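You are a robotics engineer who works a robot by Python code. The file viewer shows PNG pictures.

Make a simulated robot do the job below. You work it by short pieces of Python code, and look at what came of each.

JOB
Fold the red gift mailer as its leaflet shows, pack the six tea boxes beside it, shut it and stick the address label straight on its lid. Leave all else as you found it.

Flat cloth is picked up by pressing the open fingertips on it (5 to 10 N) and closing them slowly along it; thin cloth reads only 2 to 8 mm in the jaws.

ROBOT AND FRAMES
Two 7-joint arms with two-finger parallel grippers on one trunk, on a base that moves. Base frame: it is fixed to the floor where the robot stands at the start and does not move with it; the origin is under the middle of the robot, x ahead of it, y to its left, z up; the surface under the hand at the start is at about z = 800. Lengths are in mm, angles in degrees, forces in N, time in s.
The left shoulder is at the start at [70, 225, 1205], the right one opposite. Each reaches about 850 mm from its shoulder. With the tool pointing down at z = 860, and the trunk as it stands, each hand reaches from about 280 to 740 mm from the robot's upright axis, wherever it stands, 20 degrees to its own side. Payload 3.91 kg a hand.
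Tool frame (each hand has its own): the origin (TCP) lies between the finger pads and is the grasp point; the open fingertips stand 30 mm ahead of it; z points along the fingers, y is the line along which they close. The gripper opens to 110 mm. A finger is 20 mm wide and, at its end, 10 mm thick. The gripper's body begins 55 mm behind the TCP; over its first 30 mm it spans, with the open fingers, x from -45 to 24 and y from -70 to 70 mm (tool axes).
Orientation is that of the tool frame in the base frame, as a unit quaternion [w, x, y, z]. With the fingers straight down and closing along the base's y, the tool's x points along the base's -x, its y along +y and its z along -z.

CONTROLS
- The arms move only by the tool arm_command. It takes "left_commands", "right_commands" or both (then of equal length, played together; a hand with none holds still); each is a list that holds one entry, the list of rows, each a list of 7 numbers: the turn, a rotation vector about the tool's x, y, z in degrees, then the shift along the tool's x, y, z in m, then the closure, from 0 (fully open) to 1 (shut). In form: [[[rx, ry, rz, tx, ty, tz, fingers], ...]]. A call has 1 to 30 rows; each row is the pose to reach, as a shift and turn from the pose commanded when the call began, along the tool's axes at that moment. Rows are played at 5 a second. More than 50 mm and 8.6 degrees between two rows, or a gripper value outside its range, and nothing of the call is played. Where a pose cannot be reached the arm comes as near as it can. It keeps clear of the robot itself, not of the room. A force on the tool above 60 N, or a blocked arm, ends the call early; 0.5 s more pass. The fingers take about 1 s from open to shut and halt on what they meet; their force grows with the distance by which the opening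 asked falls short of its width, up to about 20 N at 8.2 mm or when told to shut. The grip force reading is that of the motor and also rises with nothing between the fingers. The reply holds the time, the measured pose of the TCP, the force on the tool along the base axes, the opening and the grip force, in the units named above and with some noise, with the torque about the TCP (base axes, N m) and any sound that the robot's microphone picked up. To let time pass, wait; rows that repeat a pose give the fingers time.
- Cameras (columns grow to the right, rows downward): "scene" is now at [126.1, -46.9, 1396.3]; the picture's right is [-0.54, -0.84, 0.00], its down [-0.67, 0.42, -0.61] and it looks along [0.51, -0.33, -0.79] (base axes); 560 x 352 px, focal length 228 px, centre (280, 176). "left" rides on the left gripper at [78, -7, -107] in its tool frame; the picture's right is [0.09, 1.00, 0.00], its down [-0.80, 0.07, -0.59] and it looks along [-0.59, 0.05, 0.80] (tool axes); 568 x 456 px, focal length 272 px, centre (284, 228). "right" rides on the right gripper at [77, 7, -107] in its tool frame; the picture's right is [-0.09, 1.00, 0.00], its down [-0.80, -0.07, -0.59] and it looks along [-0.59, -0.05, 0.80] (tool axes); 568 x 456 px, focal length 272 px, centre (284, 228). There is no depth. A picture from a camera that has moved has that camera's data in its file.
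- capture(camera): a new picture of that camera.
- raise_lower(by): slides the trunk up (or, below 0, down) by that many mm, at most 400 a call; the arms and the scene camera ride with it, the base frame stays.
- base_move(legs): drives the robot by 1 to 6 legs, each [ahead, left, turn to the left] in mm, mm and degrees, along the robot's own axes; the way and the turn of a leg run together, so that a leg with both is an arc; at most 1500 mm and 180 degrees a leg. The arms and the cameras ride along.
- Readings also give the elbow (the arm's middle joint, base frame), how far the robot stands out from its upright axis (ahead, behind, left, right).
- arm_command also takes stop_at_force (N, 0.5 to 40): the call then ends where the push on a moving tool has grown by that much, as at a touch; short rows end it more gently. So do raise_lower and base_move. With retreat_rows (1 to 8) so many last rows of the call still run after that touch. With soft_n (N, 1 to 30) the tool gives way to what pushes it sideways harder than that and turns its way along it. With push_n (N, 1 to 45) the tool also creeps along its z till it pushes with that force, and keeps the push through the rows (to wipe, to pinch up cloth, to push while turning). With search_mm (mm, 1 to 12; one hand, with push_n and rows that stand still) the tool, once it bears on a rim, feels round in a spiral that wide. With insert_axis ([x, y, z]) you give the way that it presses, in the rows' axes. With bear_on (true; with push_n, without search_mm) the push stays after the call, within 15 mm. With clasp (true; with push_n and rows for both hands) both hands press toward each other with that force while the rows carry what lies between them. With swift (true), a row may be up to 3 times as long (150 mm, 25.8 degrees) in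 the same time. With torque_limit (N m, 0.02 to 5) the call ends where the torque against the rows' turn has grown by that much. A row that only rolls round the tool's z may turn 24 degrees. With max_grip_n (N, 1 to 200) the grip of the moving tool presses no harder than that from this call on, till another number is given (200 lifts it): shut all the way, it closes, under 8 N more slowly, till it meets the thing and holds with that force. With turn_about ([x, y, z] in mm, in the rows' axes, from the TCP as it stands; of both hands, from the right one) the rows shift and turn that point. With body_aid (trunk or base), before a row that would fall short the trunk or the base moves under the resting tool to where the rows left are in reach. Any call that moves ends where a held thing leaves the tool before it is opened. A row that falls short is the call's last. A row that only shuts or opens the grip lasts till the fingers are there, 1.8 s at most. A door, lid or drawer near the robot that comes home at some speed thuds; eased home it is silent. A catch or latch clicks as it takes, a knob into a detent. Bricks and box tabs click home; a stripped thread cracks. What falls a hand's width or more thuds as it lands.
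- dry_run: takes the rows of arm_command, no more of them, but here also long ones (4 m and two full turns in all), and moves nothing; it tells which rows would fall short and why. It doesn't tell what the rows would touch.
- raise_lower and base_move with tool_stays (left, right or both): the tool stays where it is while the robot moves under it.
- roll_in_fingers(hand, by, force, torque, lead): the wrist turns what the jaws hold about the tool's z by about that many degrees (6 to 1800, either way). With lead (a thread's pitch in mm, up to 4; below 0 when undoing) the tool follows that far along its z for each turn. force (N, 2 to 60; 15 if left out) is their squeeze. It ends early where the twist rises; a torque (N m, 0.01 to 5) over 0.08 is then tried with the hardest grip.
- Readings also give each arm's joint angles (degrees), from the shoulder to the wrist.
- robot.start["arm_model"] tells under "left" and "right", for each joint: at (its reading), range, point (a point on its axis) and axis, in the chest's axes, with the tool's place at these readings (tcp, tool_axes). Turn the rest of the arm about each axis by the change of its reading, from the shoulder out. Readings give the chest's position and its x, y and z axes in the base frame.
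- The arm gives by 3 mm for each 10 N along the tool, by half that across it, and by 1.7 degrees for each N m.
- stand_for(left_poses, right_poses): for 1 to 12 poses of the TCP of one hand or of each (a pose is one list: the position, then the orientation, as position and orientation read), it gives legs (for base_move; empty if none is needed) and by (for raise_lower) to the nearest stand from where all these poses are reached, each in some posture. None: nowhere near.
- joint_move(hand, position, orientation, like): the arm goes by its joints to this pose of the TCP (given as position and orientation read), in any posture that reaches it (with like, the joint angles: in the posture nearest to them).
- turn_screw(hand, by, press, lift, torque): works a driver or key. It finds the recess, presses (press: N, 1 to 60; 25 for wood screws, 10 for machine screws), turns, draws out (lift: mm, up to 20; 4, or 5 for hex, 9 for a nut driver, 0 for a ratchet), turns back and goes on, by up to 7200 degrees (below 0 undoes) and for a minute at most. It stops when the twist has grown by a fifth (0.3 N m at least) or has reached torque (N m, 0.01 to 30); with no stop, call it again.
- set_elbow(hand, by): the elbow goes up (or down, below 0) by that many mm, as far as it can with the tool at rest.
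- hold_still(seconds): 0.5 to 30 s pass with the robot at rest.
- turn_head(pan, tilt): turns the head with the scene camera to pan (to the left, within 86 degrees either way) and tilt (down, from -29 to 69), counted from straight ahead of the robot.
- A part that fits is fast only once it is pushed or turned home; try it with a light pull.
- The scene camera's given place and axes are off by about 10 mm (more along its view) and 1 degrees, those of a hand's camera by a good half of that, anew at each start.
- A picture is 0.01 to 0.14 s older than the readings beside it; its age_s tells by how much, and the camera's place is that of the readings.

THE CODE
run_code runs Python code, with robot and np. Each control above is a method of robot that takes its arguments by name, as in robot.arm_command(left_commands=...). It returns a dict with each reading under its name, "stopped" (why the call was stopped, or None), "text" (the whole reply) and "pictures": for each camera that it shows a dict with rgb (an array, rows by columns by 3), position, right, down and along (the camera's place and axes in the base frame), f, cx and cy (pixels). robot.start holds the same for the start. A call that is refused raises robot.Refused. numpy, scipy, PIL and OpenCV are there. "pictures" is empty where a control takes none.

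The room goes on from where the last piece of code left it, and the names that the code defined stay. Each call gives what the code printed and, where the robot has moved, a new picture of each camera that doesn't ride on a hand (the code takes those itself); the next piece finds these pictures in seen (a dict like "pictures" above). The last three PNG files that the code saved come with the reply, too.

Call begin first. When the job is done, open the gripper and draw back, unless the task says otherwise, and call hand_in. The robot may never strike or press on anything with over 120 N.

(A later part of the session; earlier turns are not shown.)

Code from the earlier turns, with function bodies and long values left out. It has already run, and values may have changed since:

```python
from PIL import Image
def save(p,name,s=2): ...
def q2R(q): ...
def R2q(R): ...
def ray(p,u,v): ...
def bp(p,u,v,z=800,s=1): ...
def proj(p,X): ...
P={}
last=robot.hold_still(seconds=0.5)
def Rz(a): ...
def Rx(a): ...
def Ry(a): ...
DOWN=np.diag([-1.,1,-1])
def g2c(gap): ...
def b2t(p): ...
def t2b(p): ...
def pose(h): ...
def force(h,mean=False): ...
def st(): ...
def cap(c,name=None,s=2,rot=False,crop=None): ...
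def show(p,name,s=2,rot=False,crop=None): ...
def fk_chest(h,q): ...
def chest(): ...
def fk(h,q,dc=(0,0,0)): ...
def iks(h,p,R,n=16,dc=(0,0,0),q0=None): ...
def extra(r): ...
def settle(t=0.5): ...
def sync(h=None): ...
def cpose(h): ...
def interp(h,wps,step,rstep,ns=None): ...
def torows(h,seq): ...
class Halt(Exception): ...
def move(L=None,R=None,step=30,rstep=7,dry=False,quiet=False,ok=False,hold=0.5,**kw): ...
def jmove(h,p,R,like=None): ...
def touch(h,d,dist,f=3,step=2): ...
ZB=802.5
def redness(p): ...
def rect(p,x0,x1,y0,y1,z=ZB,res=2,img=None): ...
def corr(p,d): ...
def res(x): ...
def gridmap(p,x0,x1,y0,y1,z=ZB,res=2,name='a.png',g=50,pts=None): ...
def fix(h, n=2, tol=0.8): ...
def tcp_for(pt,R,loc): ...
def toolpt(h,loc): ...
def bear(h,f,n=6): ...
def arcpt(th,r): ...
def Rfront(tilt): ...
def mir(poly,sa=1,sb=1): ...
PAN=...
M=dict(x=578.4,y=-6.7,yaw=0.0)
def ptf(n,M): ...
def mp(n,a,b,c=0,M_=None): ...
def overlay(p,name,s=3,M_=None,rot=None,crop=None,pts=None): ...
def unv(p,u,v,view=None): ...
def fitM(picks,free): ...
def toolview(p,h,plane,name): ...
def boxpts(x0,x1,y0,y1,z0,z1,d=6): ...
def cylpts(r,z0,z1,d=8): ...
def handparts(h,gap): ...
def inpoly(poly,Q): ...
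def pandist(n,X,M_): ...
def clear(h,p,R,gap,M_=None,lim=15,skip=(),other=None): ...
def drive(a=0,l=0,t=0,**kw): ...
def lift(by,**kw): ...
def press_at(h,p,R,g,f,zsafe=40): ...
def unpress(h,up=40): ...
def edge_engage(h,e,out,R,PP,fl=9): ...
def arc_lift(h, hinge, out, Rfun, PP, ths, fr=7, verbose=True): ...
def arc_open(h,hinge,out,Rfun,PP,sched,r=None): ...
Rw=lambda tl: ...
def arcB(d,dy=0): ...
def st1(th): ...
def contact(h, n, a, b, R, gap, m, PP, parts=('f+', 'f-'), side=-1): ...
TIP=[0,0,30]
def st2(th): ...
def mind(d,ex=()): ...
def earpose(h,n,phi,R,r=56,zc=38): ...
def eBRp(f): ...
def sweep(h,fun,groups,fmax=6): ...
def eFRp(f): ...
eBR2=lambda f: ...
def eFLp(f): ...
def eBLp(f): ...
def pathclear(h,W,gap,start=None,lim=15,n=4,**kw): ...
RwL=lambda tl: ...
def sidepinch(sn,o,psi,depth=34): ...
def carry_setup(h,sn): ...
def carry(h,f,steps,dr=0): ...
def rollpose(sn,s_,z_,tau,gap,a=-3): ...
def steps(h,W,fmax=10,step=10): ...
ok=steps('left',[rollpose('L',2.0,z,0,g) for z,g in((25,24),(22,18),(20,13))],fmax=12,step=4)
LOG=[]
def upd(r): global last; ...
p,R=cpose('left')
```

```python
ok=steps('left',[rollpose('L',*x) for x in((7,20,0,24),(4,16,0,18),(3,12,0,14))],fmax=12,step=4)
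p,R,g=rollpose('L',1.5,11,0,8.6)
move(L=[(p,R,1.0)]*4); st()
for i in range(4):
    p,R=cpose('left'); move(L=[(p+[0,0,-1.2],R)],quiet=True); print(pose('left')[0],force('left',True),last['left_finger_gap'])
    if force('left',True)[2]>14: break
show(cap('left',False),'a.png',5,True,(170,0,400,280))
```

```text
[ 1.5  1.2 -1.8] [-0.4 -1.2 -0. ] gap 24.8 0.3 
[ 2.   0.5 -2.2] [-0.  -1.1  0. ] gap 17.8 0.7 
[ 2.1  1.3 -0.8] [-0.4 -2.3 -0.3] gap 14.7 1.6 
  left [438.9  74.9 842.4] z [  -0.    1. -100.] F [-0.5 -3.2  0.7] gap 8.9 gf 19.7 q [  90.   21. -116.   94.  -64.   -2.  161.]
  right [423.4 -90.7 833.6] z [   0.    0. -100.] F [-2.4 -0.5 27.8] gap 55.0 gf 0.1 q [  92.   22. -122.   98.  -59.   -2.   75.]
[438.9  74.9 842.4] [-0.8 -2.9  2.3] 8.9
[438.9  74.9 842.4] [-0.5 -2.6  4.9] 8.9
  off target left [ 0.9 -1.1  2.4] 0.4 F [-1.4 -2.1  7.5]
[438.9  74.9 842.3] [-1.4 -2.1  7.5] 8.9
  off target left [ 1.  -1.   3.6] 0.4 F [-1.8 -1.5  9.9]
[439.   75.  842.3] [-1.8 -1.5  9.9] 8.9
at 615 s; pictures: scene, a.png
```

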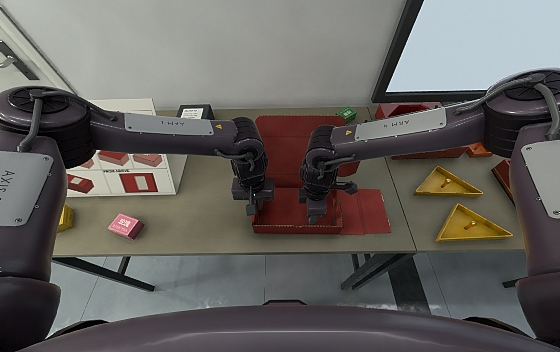

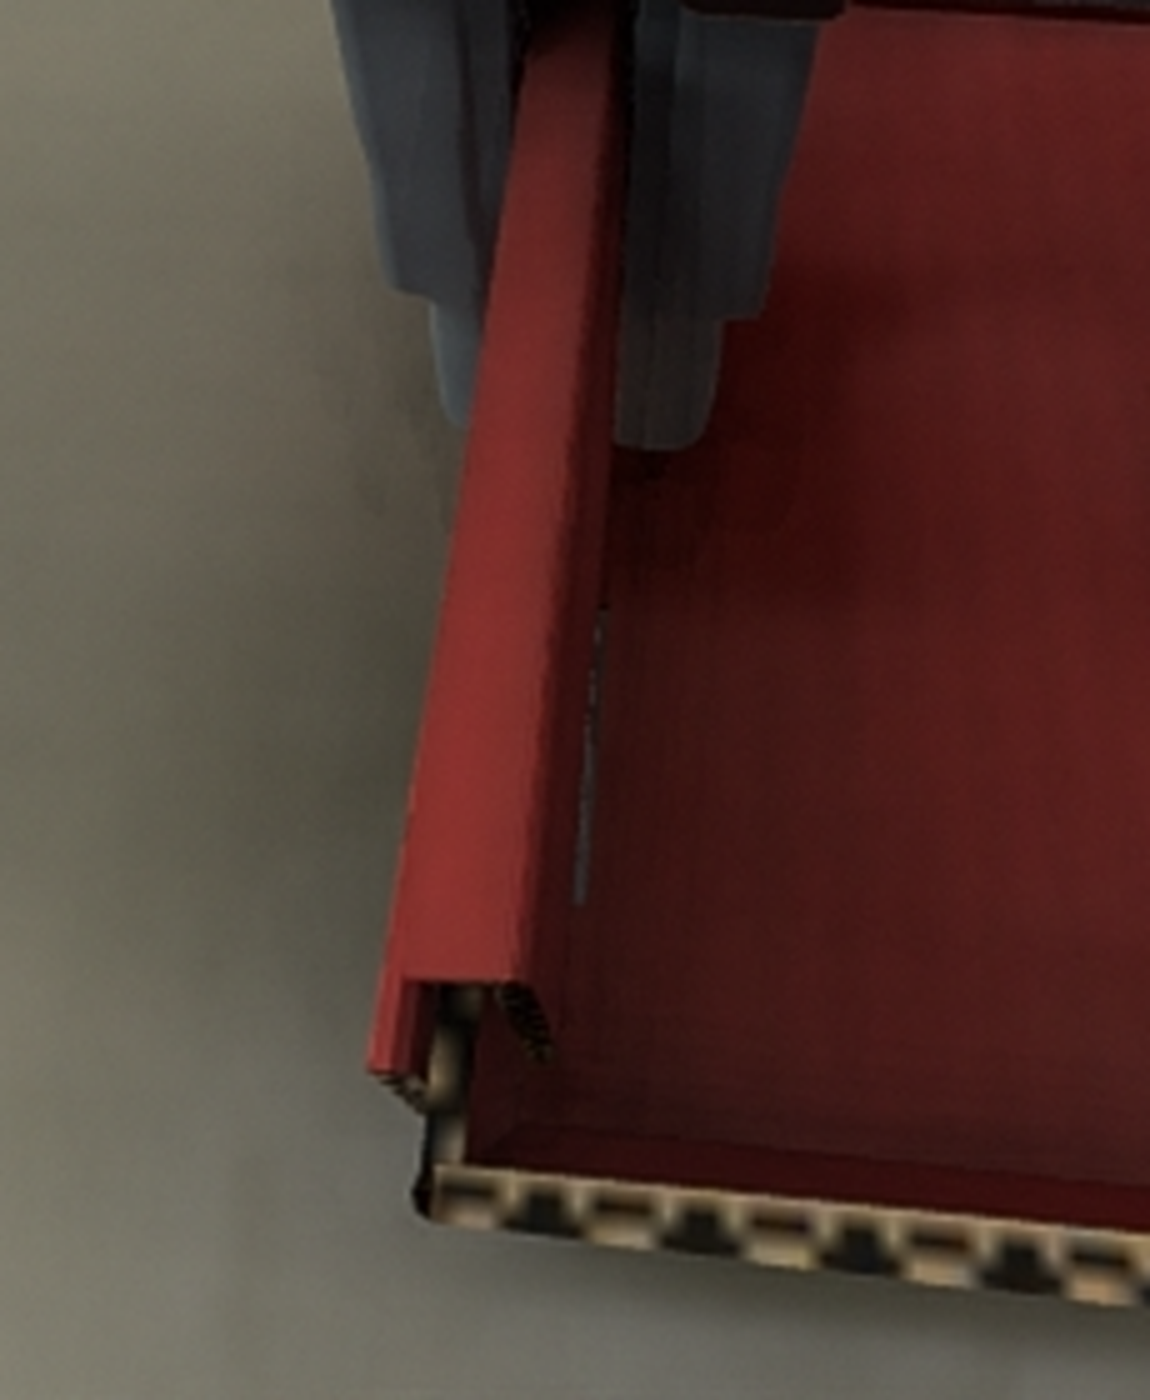

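```python
p,R=cpose('left'); move(L=[(p+[0,0,3.5],R)],quiet=True); sync('left')
def footpose(sn,s_,z_,tau,gap,a=-3):
    s=1 if sn=='L' else -1; R=Rz(M['yaw'])@Rx(-s*tau)@DOWN
    return tcp_for(mp('base',a,s*(123.3+s_),z_),R,[0,-s*gap/2,30]),R,g2c(gap)
move(L=[footpose('L',-11,8,0,20)]*2,quiet=True); move(L=[footpose('L',-11,7,-5,20)],quiet=True)
for s_ in (-9.5,-8.5,-7.5,-6.5,-5.5,-4.5,-3.5):
    move(L=[footpose('L',s_,7,-5,20)],quiet=True); F=force('left',True); t=toolpt('left',[0,-last['left_finger_gap']/2,30])
    print(s_,t-mp('base',-3,123.3),F,last['left_finger_gap'])
    if LOG or F[1]<-12: break
show(cap('left',False),'a.png',5,True,(170,0,400,280))
```

```text
off target left [ 0.   0.7 -2. ] 0.2 F [-0.8 -1.  -0.1]
  off target left [ 1.   1.9 -0.9] 0.2 F [ 0.1 -1.7  0.7]
-9.5 [ 0.6 -7.7  6.2] [ 0.1 -1.7  0.7] 20.0
  off target left [ 1.5  1.3 -0.7] 0.2 F [-0.4 -1.5  0.1]
-8.5 [ 1.2 -7.2  6.4] [-0.4 -1.5  0.1] 20.1
-7.5 [ 0.1 -6.6  6.3] [-0.2 -3.8 -0.8] 20.4
-6.5 [ 0.1 -6.7  6.3] [-0.6 -6.1 -0.8] 21.1
-5.5 [ 0.1 -6.7  6.3] [-0.7 -5.6 -0.9] 21.1
-4.5 [-1.  -7.2  6.8] [-0.2 -7.2 -1.5] 21.5
  off target left [-0.8 -2.5 -0.3] 0.8 F [-0.1 -7.4 -0.9]
-3.5 [-1.  -7.2  6.8] [-0.1 -7.4 -0.9] 21.6
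at 625 s; pictures: scene, a.png
```

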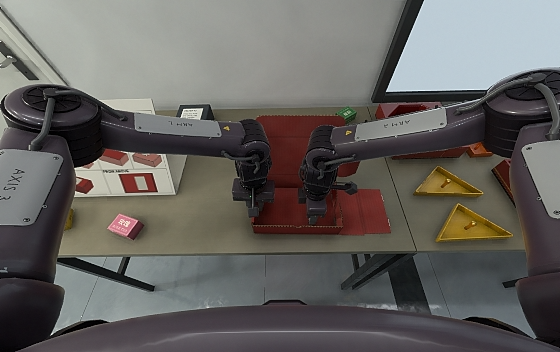

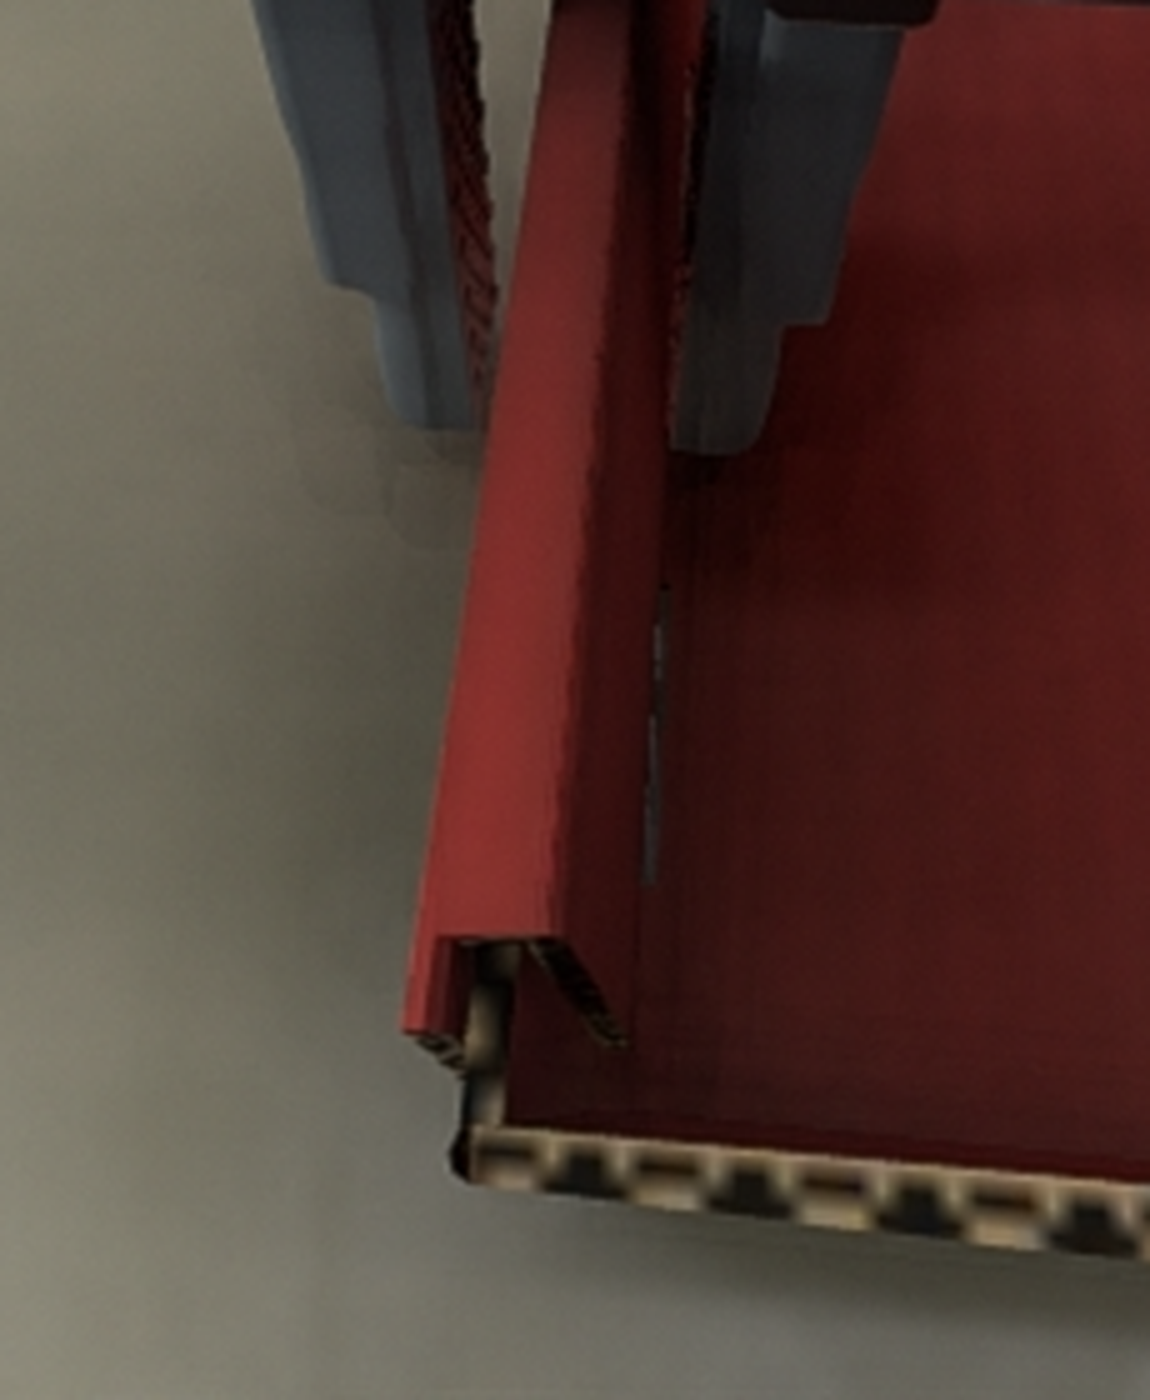

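```python
for s_,z in ((-2.5,7),(-2.5,5.5),(-2.5,4),(-2.5,2.5),(-2.5,1)):
    move(L=[footpose('L',s_,z,-5,20)],quiet=True); F=force('left',True); t=toolpt('left',[0,-last['left_finger_gap']/2,30])
    print(s_,t-mp('base',-3,123.3),F,last['left_finger_gap'])
    if LOG or np.linalg.norm(F)>16: break
show(cap('left',False),'a.png',5,True,(170,0,400,280))
```

```text
off target left [-0.9 -3.2 -0.3] 0.8 F [ 0.  -8.7 -1.1]
-2.5 [-1.1 -7.2  6.8] [ 0.  -8.7 -1.1] 22.1
  off target left [ 1.2 -3.2  0.8] 1.0 F [ -0.1 -10.    0.5]
-2.5 [ 1.  -7.3  6.4] [ -0.1 -10.    0.5] 22.2
  off target left [ 1.2 -3.2  2.2] 1.0 F [ -1.2 -10.1   5.5]
-2.5 [ 1.  -7.1  6.3] [ -1.2 -10.1   5.5] 21.8
  off target left [ 0.3 -4.4  2.1] 1.1 F [-1.5 -9.7  5.7]
-2.5 [ 0.2 -8.6  4.7] [-1.5 -9.7  5.7] 22.1
  off target left [-0.5 -3.4  1.9] 1.1 F [-1.1 -9.6  5.6]
-2.5 [-0.6 -7.5  3. ] [-1.1 -9.6  5.6] 22.1
at 629 s; pictures: scene, a.png
```

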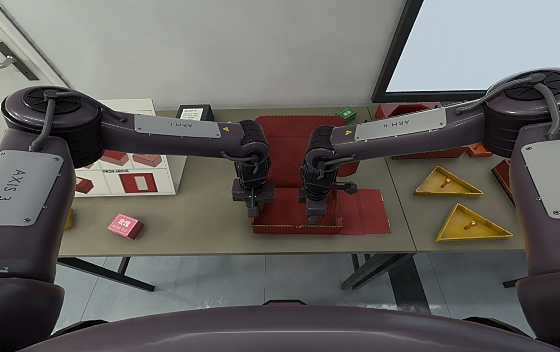

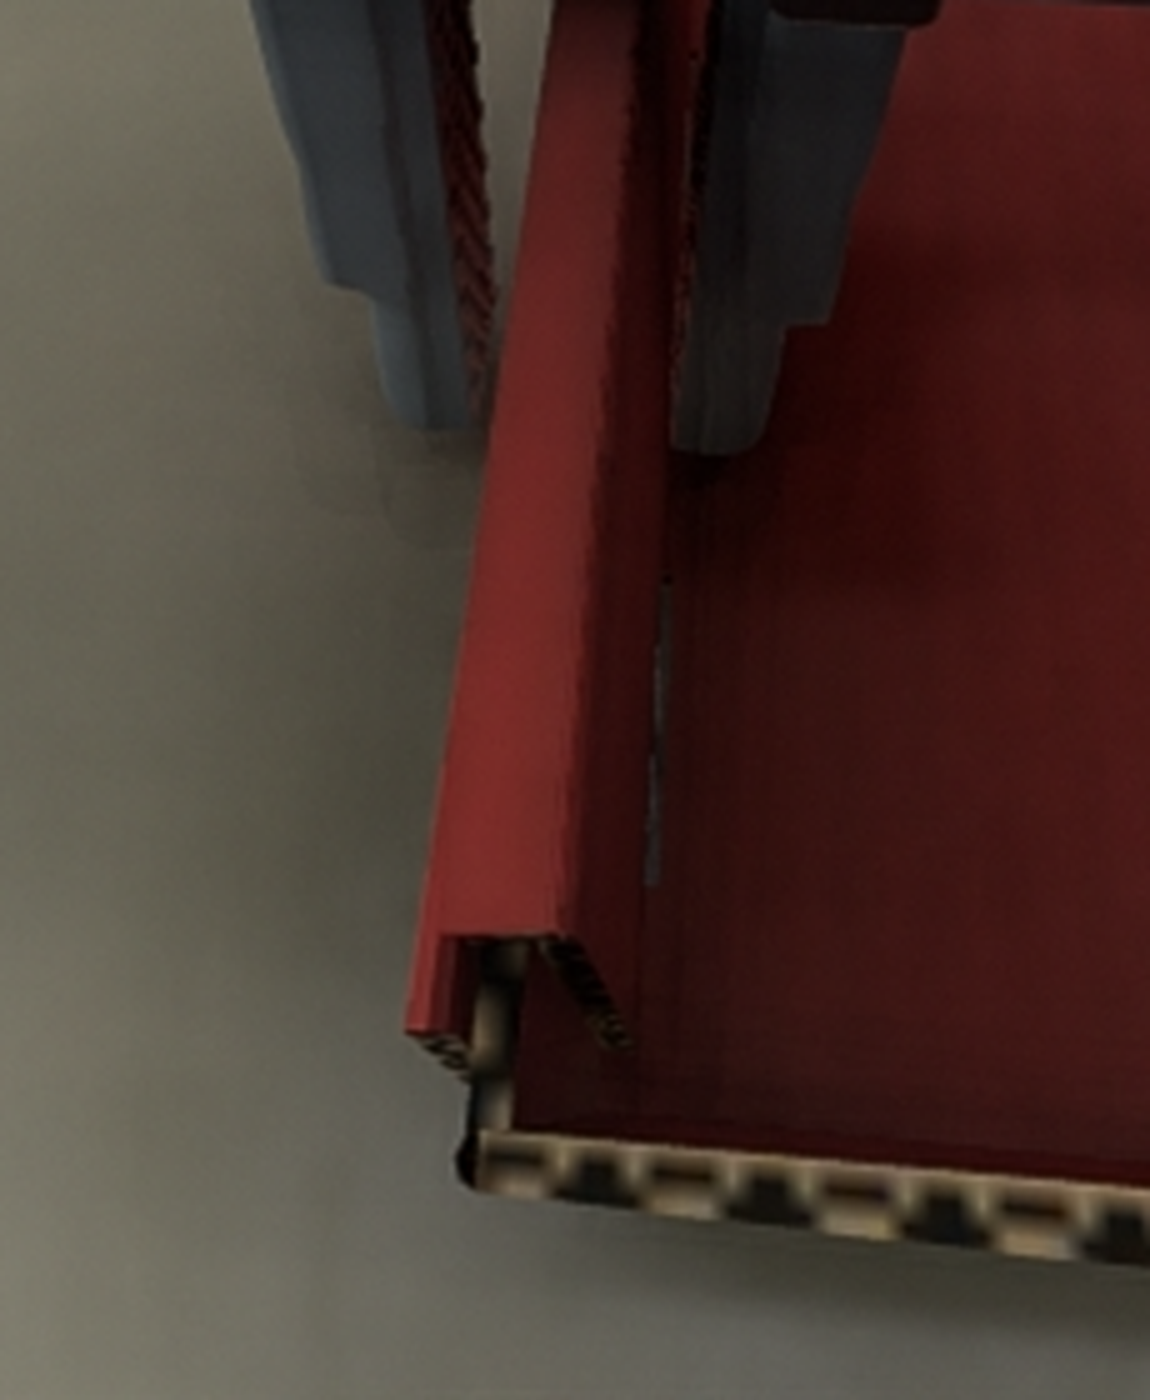

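```python
for s_,z,g in ((-8,4,20),(-11,5,24),(-16,6,30)):
    move(L=[footpose('L',s_,z,-8,g)],quiet=True); F=force('left',True); t=toolpt('left',[0,-last['left_finger_gap']/2,30])
    print(s_,t-mp('base',-3,123.3),F,last['left_finger_gap'])
show(cap('left',False),'a.png',5,True,(170,0,400,280))
```

```text
off target left [ 2.1  1.6 -2. ] 0.2 F [ 0.7 -2.9 -0.1]
-8 [ 1.7 -6.8  2. ] [ 0.7 -2.9 -0.1] 20.7
  off target left [ 0.9  2.1 -2.2] 0.3 F [-0.  -1.4 -0.3]
-11 [ 0.4 -9.5  2.8] [-0.  -1.4 -0.3] 24.9
  off target left [ 1.6  2.9 -2.1] 0.3 F [-0.2 -1.4  0.4]
-16 [  1.  -13.1   4. ] [-0.2 -1.4  0.4] 29.7
at 633 s; pictures: scene, a.png
```

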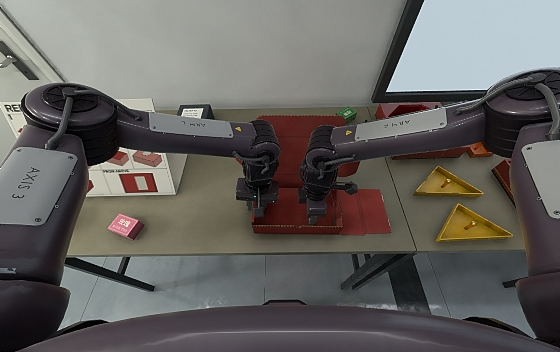

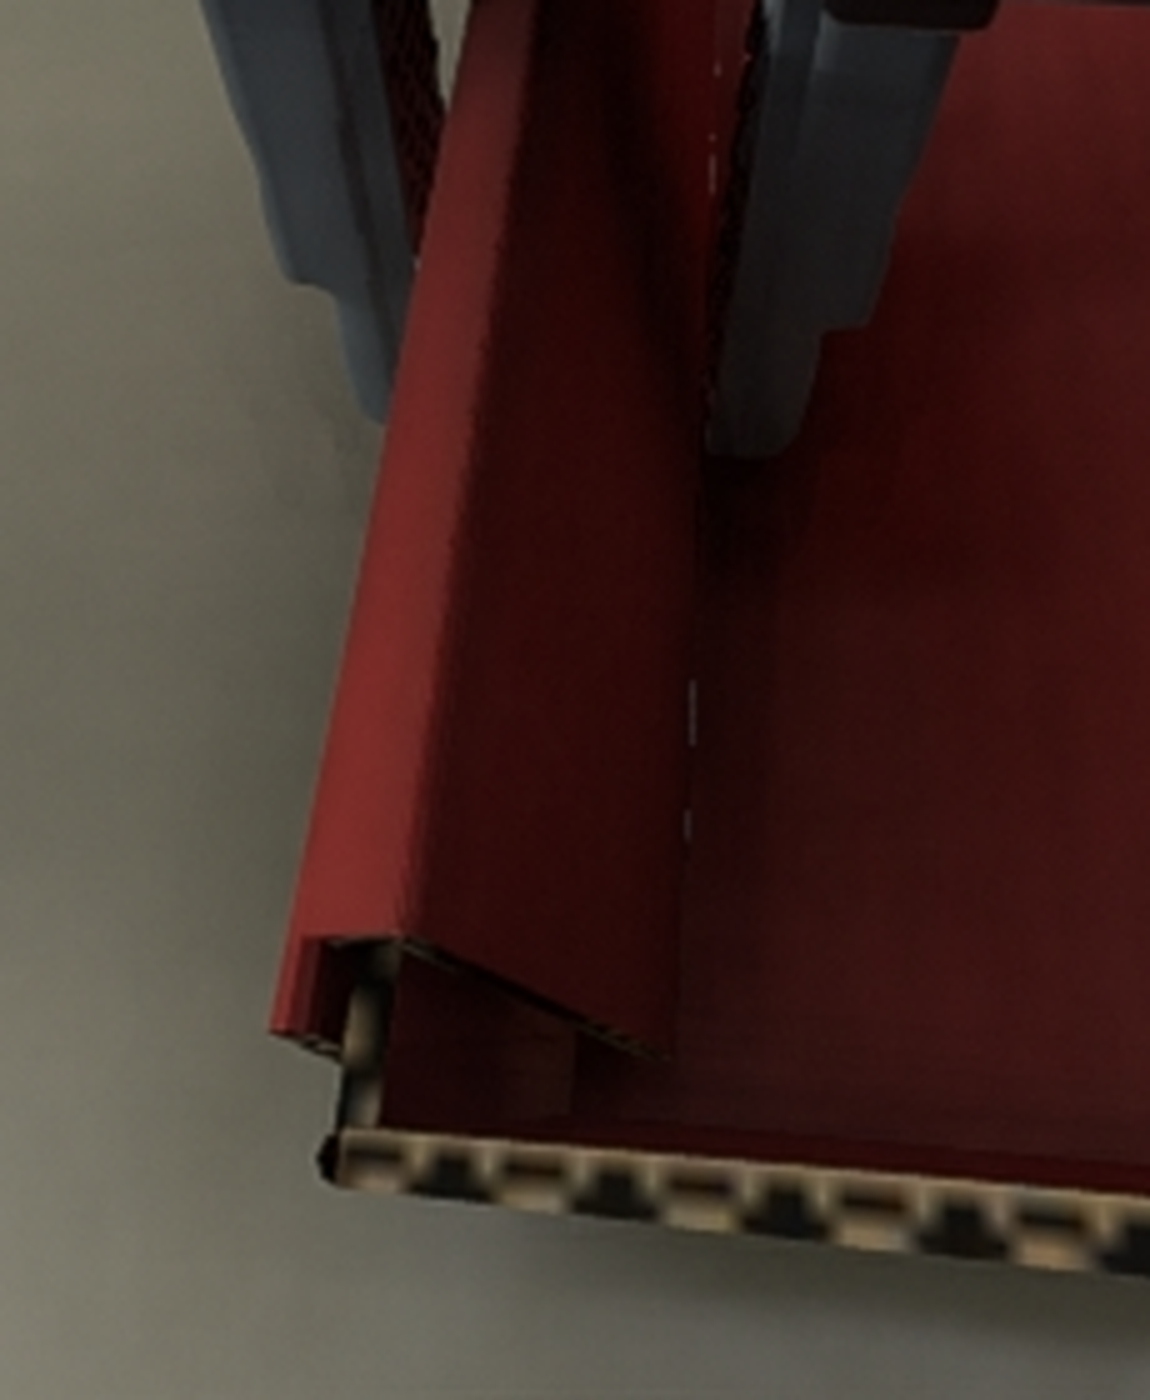

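```python
import inspect
print(st())
print(M)
```

```text
left [439.5  76.4 838.2] z [  0.  13. -99.] F [-0.2 -1.4  0.4] gap 29.7 gf 0.4 q [  89.   15. -117.   90.  -70.   -3.  163.]
  right [423.8 -89.4 834.2] z [   0.    0. -100.] F [-2.4 -0.5 28. ] gap 55.0 gf 0.0 q [  92.   22. -122.   98.  -59.   -2.   75.]
None
{'x': 437, 'y': -44.52678034055264, 'yaw': -1.9, 'F': 85.56288266570576, 'wR': 46.82177973436821, 'B': 87.81475208232624, 'lid': 0.8680182247724798, 'tuck': -0.9069685796641449, 'eBR': 93, 'eFR': 88, 'eBL': 89.63880875419615, 'eFL': 96.28846957099621, 'sL': 0, 'iL': 36, 'oL': 49}
at 633 s; pictures: none, as the robot has not moved
```

```python
cap('scene','scene.png',2); cap('left','left.png',2,rot=True); cap('right','right.png',2,rot=True)
```

```text
at 633 s; pictures: scene.png, left.png, right.png
```

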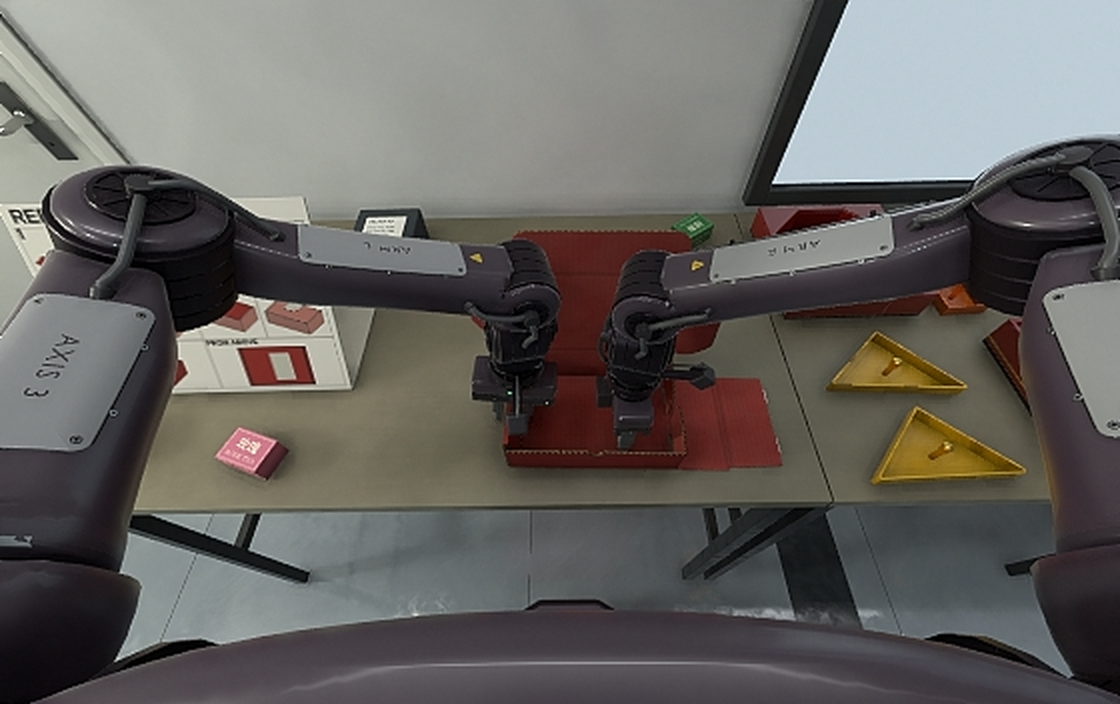

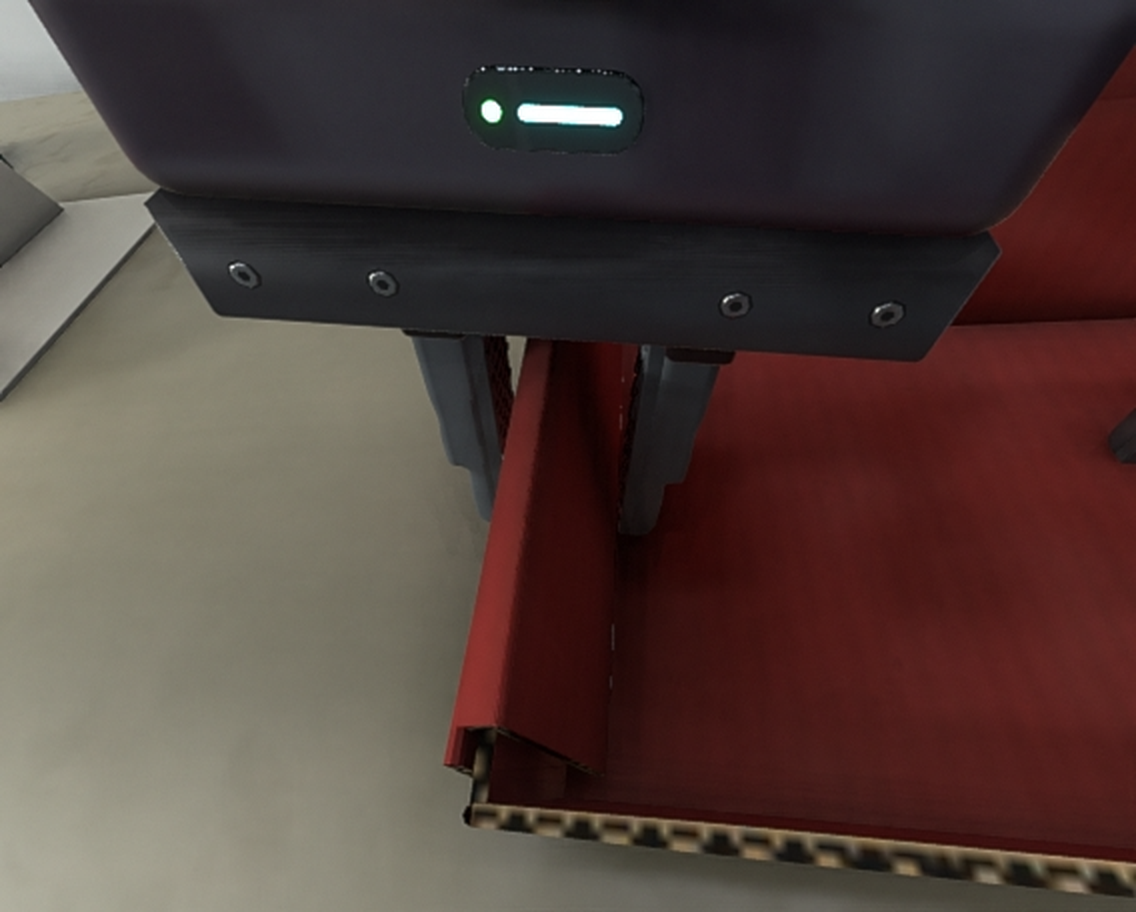

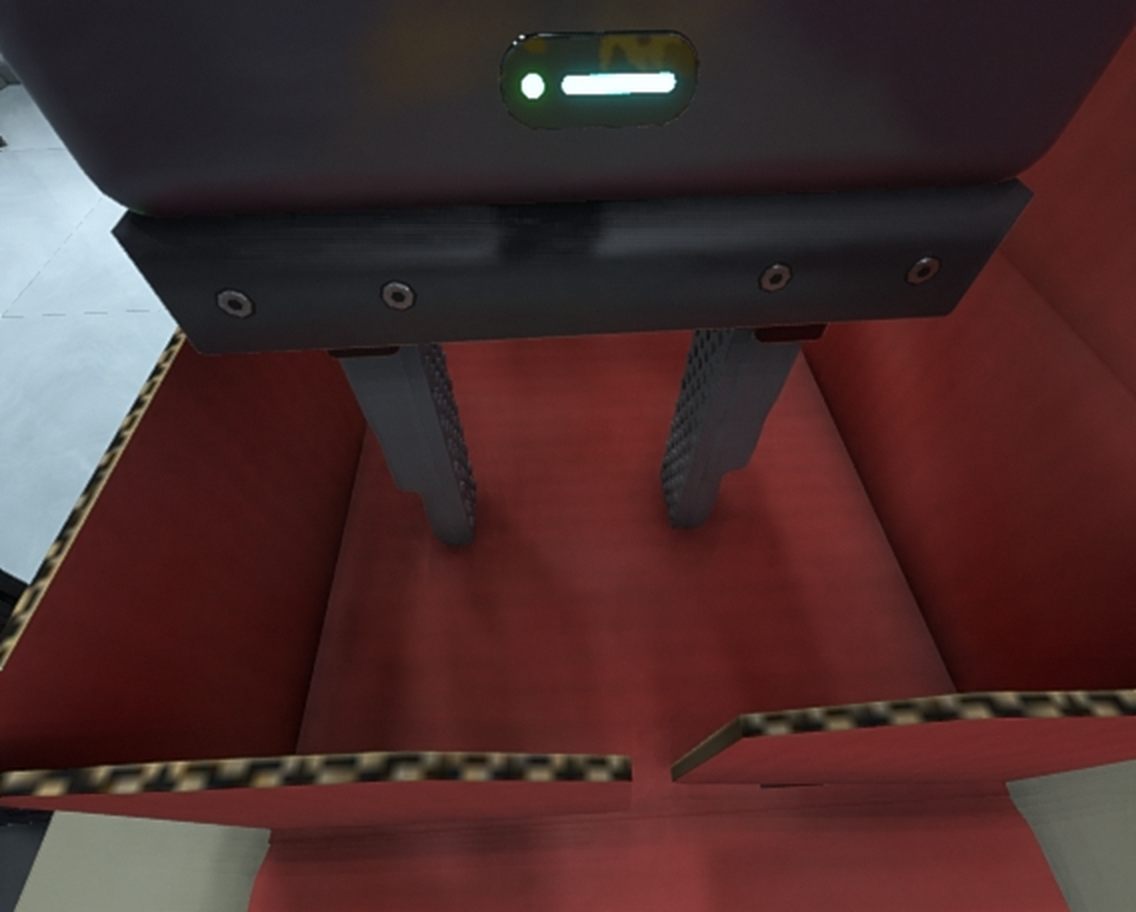

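```python
p=P['left']
a=np.asarray(p['rgb']).astype(np.float32)[::-1,::-1]
def zoom(a,box,s,name,gam=0.6):
    c=a[box[1]:box[3],box[0]:box[2]]
    c=255*(np.clip(c/255,0,1))**gam
    im=Image.fromarray(c.astype(np.uint8)); im.resize((im.width*s,im.height*s),Image.BICUBIC).save(name)
zoom(a,(205,290,335,425),8,'z1.png')
print(PAN)
```

```text
{'base': (None, None, None, [(-79, -123.3), (-79, 123.3), (79, 123.3), (79, -123.3)]), 'F': ('base', (-79, 0), (0, 1), [(-79, -120), (-152, -120), (-152, -11), (-141, 0), (-152, 11), (-152, 120), (-79, 120)]), 'B': ('base', (79, 0), (0, -1), [(79, -120), (151.5, -120), (151.5, 120), (79, 120)]), 'lid': ('B', (151.5, 0), (0, -1), [(151.5, -112), (306.5, -112), (306.5, 112), (151.5, 112)]), 'tuck': ('lid', (306.5, 0), (0, -1), [(306.5, -108), (357, -108), (368, -103), (372.5, -93), (372.5, 93), (368, 103), (357, 108), (306.5, 108)]), 'eFL': ('F', (0, 119.7), (1, 0), [(-81.5, 119.7), (-81.5, 192), (-84.5, 195), (-134, 195), (-146.5, 170), (-149.5, 119.7)]), 'eBL': ('B', (0, 119.7), (1, 0), [(81.5, 119.7), (81.5, 192), (84.5, 195), (134, 195), (146.5, 170), (149.5, 119.7)]), 'oL': ('base', (0, 123.3), (1, 0), [(-80, 123.3), (-80, 197), (80, 197), (80, 123.3)]), 'sL': ('oL', (0, 197), (1, 0), [(-76.5, 197), (-76.5, 203), (76.5, 203), (76.5, 197)]), 'iL': ('sL', (0, 203), (1, 0), [(-76.5, 203), (-73.5, 274), (-58, 274), (-56, 277.5), (-28, 277.5), (-26, 274), (26, 274), (28, 277.5), (56, 277.5), (58, 274), (73.5, 274), (76.5, 203)]), 'wL': ('lid', (0, 112), (1, 0), [(154, 112), (156, 122), (170, 142), (195, 163), (221, 176), (279, 176), (300, 112)]), 'slotaL': ('base', (0, 0), (1, 0), [(-58.3, 114.6), (-25.299999999999997, 114.6), (-25.299999999999997, 118.6), (-58.3, 118.6)]), 'slotbL': ('base', (0, 0), (1, 0), [(25.299999999999997, 114.6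), (58.3, 114.6), (58.3, 118.6), (25.299999999999997, 118.6)]), 'eFR': ('F', (0, -119.7), (-1, 0), [(-81.5, -119.7), (-81.5, -192), (-84.5, -195), (-134, -195), (-146.5, -170), (-149.5, -119.7)]), 'eBR': ('B', (0, -119.7), (-1, 0), [(81.5, -119.7), (81.5, -192), (84.5, -195), (134, -195), (146.5, -170), (149.5, -119.7)]), 'oR': ('base', (0, -123.3), (-1, 0), [(-80, -123.3), (-80, -197), (80, -197), (80, -123.3)]), 'sR': ('oR', (0, -197), (-1, 0), [(-76.5, -197), (-76.5, -203), (76.5, -203), (76.5, -197)]), 'iR': ('sR', (0, -203), (-1, 0), [(-76.5, -203), (-73.5, -274), (-58, -274), (-56, -277.5), (-28, -277.5), (-26, -274), (26, -274), (28, -277.5), (56, -277.5), (58, -274), (73.5, -274), (76.5, -203)]), 'wR': ('lid', (0, -112), (-1, 0), [(154, -112), (156, -122), (170, -142), (195, -163), (221, -176), (279, -176), (300, -112)]), 'slotaR': ('base', (0, 0), (1, 0), [(-58.3, -114.6), (-25.299999999999997, -114.6), (-25.299999999999997, -118.6), (-58.3, -118.6)]), 'slotbR': ('base', (0, 0), (1, 0), [(25.299999999999997, -114.6), (58.3, -114.6), (58.3, -118.6), (25.299999999999997, -118.6)])}
at 633 s; pictures: z1.png
```

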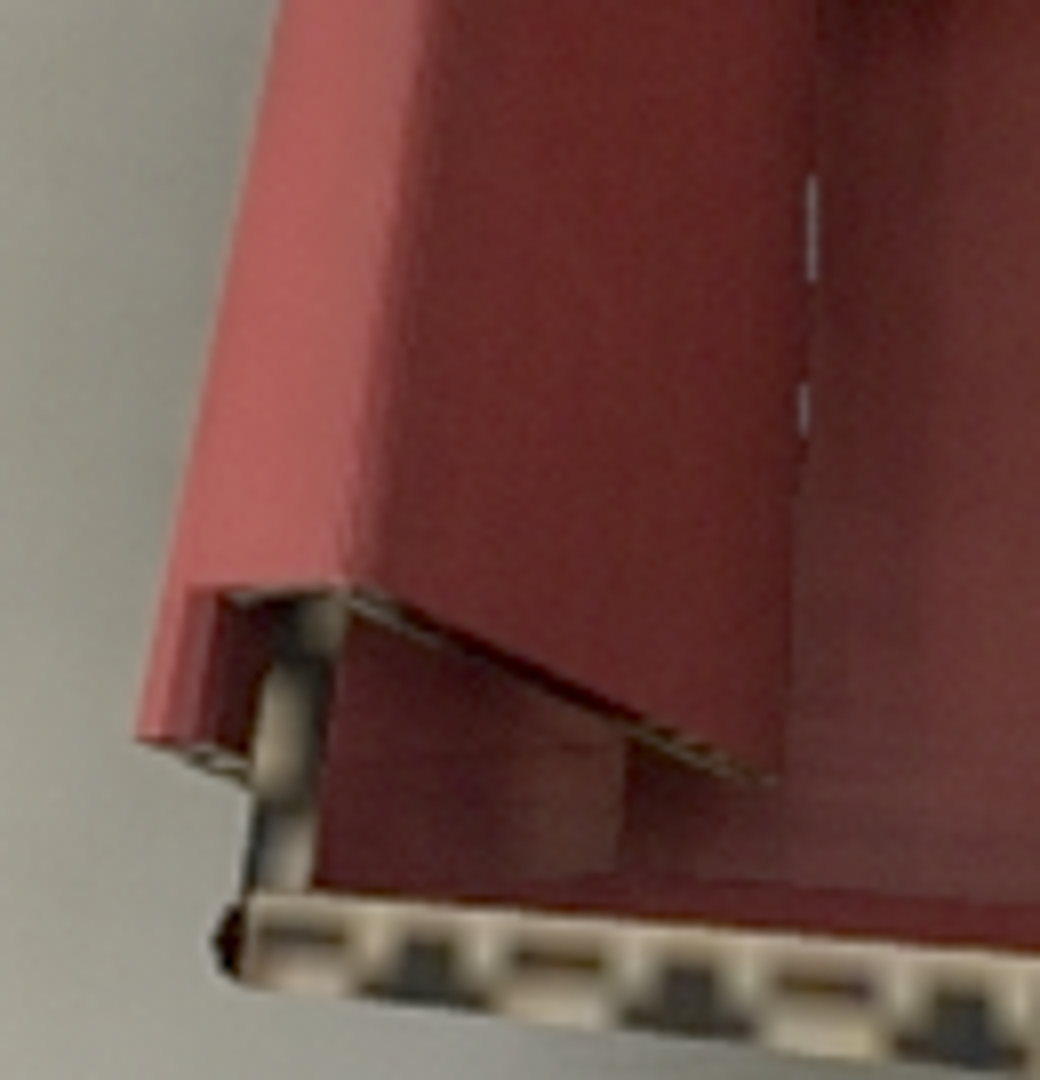

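```python
def pitchpose(sn,a,z_,gap,pitch=30,s_=-3.3,tau=0):
    s=1 if sn=='L' else -1; R=Rz(M['yaw'])@Rx(-s*tau)@Ry(-pitch)@DOWN
    return tcp_for(mp('base',a,s*(123.3+s_))+[0,0,z_],R,[0,0,30]),R,g2c(gap)
print(pose('left'), ZB)
W=[pitchpose('L',-3,12,20,0,-4,-2),pitchpose('L',10,24,16,12,-5),pitchpose('L',35,26,15,30,-5),pitchpose('L',35,12,10,30)]
move(L=W,dry=True)
print(LOG[-10:])
```

```text
(array([439.5,  76.4, 838.2]), array([[-1. ,  0. ,  0. ],
       [ 0. ,  1. ,  0.1],
       [ 0. ,  0.1, -1. ]])) 802.5
dry: every row is in reach
[]
at 633 s; pictures: scene
```

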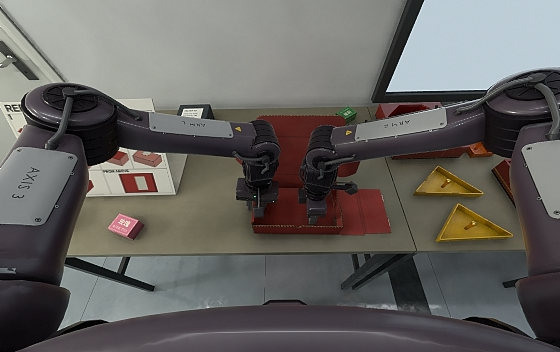

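```python
move(L=W[:3],step=8,rstep=4); st()
cap('left','left.png',2,rot=True)
```

```text
left [461.8  74.4 853.3] z [ 50.  -1. -87.] F [-0.6 -1.4  0.9] gap 15.4 gf 0.8 q [  84.   28. -114.  108.  -57.  -42.  162.]
  right [423.8 -89.4 834.2] z [   0.    0. -100.] F [-1.9 -0.9 28. ] gap 55.0 gf 0.3 q [  92.   22. -122.   98.  -59.   -2.   75.]
at 636 s; pictures: scene, left.png
```

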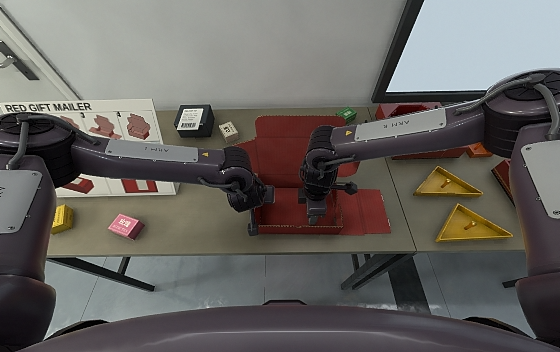

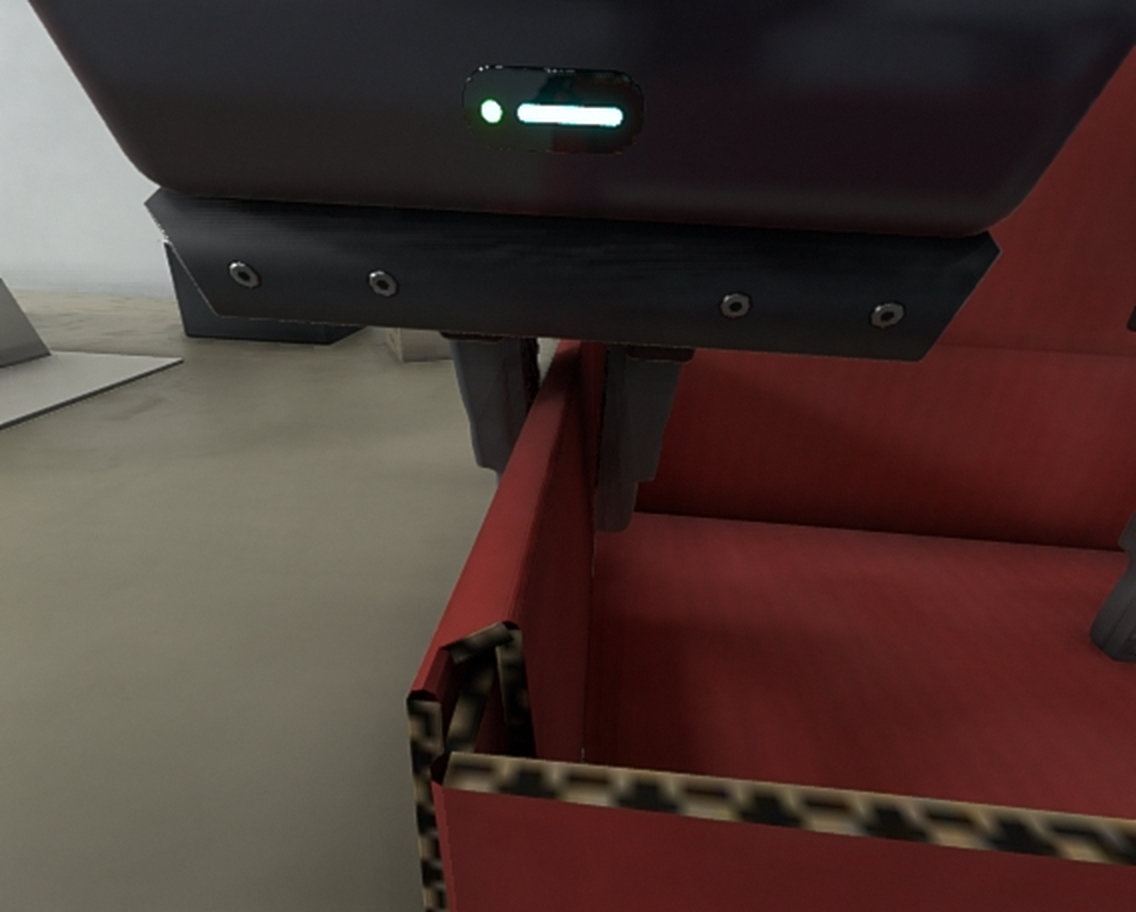

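```python
move(L=[pitchpose('L',35,22,10.5,30,-3.6)],step=4); st()
r=move(L=[pitchpose('L',35,9,10.5,30,-3.6)],step=1.5,stop_at_force=10); st()
print((pose('left')[0]+pose('left')[1]@TIP)[2]-ZB)
cap('left','left.png',2,rot=True)
```

```text
off target left [ 2.2  1.5 -1.2] 0.3 F [ 0.3 -1.8  0.9]
  left [463.2  75.9 849.3] z [ 50.  -2. -87.] F [ 0.3 -1.8  0.9] gap 11.0 gf 0.6 q [  83.   29. -113.  108.  -57.  -42.  161.]
  right [423.8 -89.4 834.2] z [   0.    0. -100.] F [-1.6 -0.9 27.9] gap 55.0 gf 0.1 q [  92.   22. -121.   98.  -59.   -2.   75.]
  > stopped in row 9 (left hand): the force on the tool changed by as much as was asked; the commanded pose now lies on the row's line, as far along as the tool got
  left [462.5  76.4 841.8] z [ 49.  -1. -87.] F [-0.6 -0.7  3.2] gap 10.5 gf 0.2 q [  79.   30. -110.  107.  -57.  -44.  158.]
  right [423.9 -89.4 834.2] z [   0.    0. -100.] F [-1.5 -1.1 27.4] gap 55.0 gf 0.0 q [  92.   22. -122.   98.  -59.   -2.   75.]
13.181655645162891
at 641 s; pictures: scene, left.png
```

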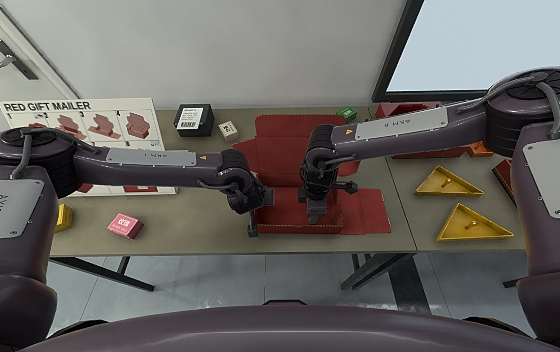

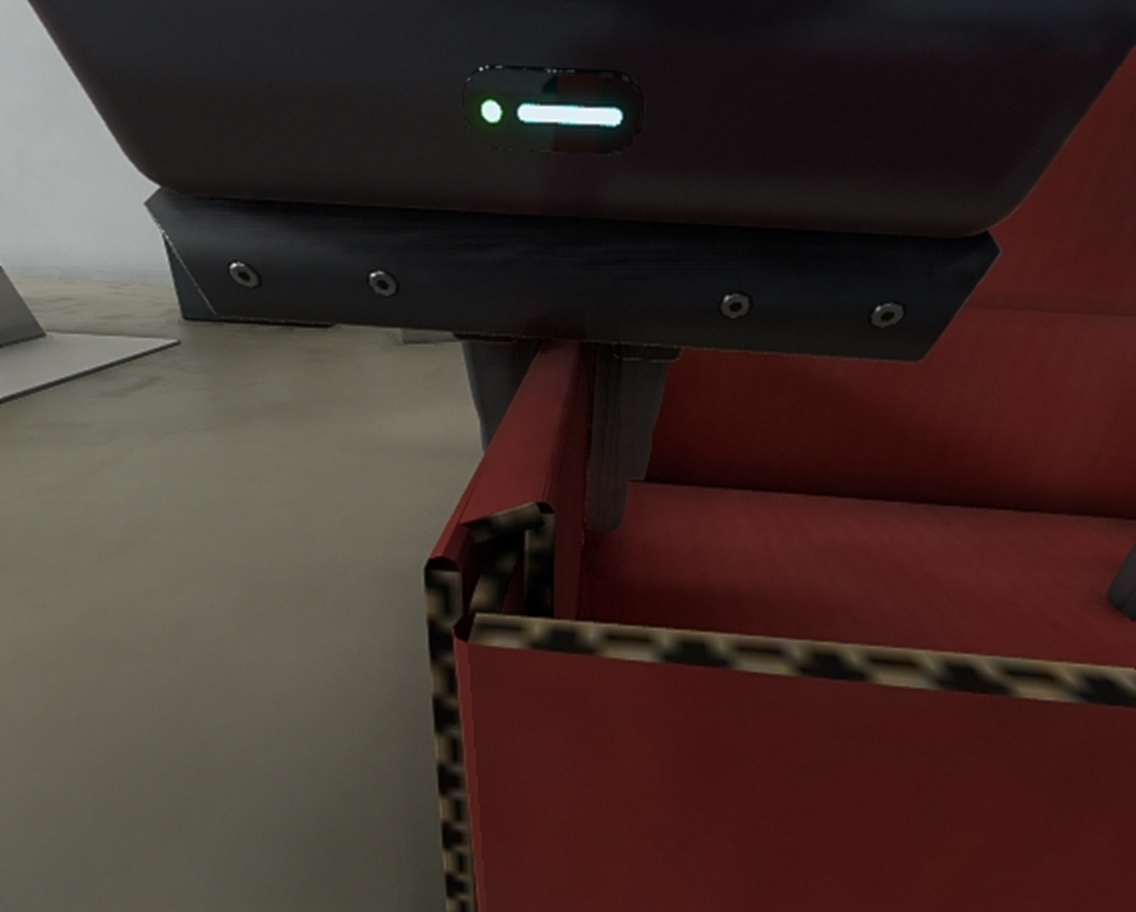

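```python
p0,R0=cpose('left')
for dz in (2,4,6,8):
    r=move(L=[(p0-[0,0,dz],R0)],step=1,quiet=True,ok=True)
    print(dz,'tipz',round((pose('left')[0]+pose('left')[1]@TIP)[2]-ZB,1),force('left',True),force('right',True),extra(r))
    if LOG or force('left',True)[2]>24: break
cap('left','left.png',2,rot=True)
```

```text
2 tipz 12.7 [-0.6 -0.   6.7] [-1.3 -0.9 28.1] 
  off target left [-0.9 -0.8  3.9] 0.4 F [-0.7 -1.4  9.7]
4 tipz 13.1 [-0.7 -1.4  9.7] [-1.  -0.7 27.5] 
  off target left [-1.4 -0.5  3.8] 0.5 F [-0.5 -1.5 12.5]
6 tipz 10.9 [-0.5 -1.5 12.5] [-0.9 -0.5 27.6] 
  **  heard: click, click
  off target left [-0.9  0.2  4.7] 0.5 F [-0.3 -0.8 13.7]
8 tipz 9.8 [-0.3 -0.8 13.7] [-1.  -0.5 27. ]
at 645 s; pictures: scene, left.png
```

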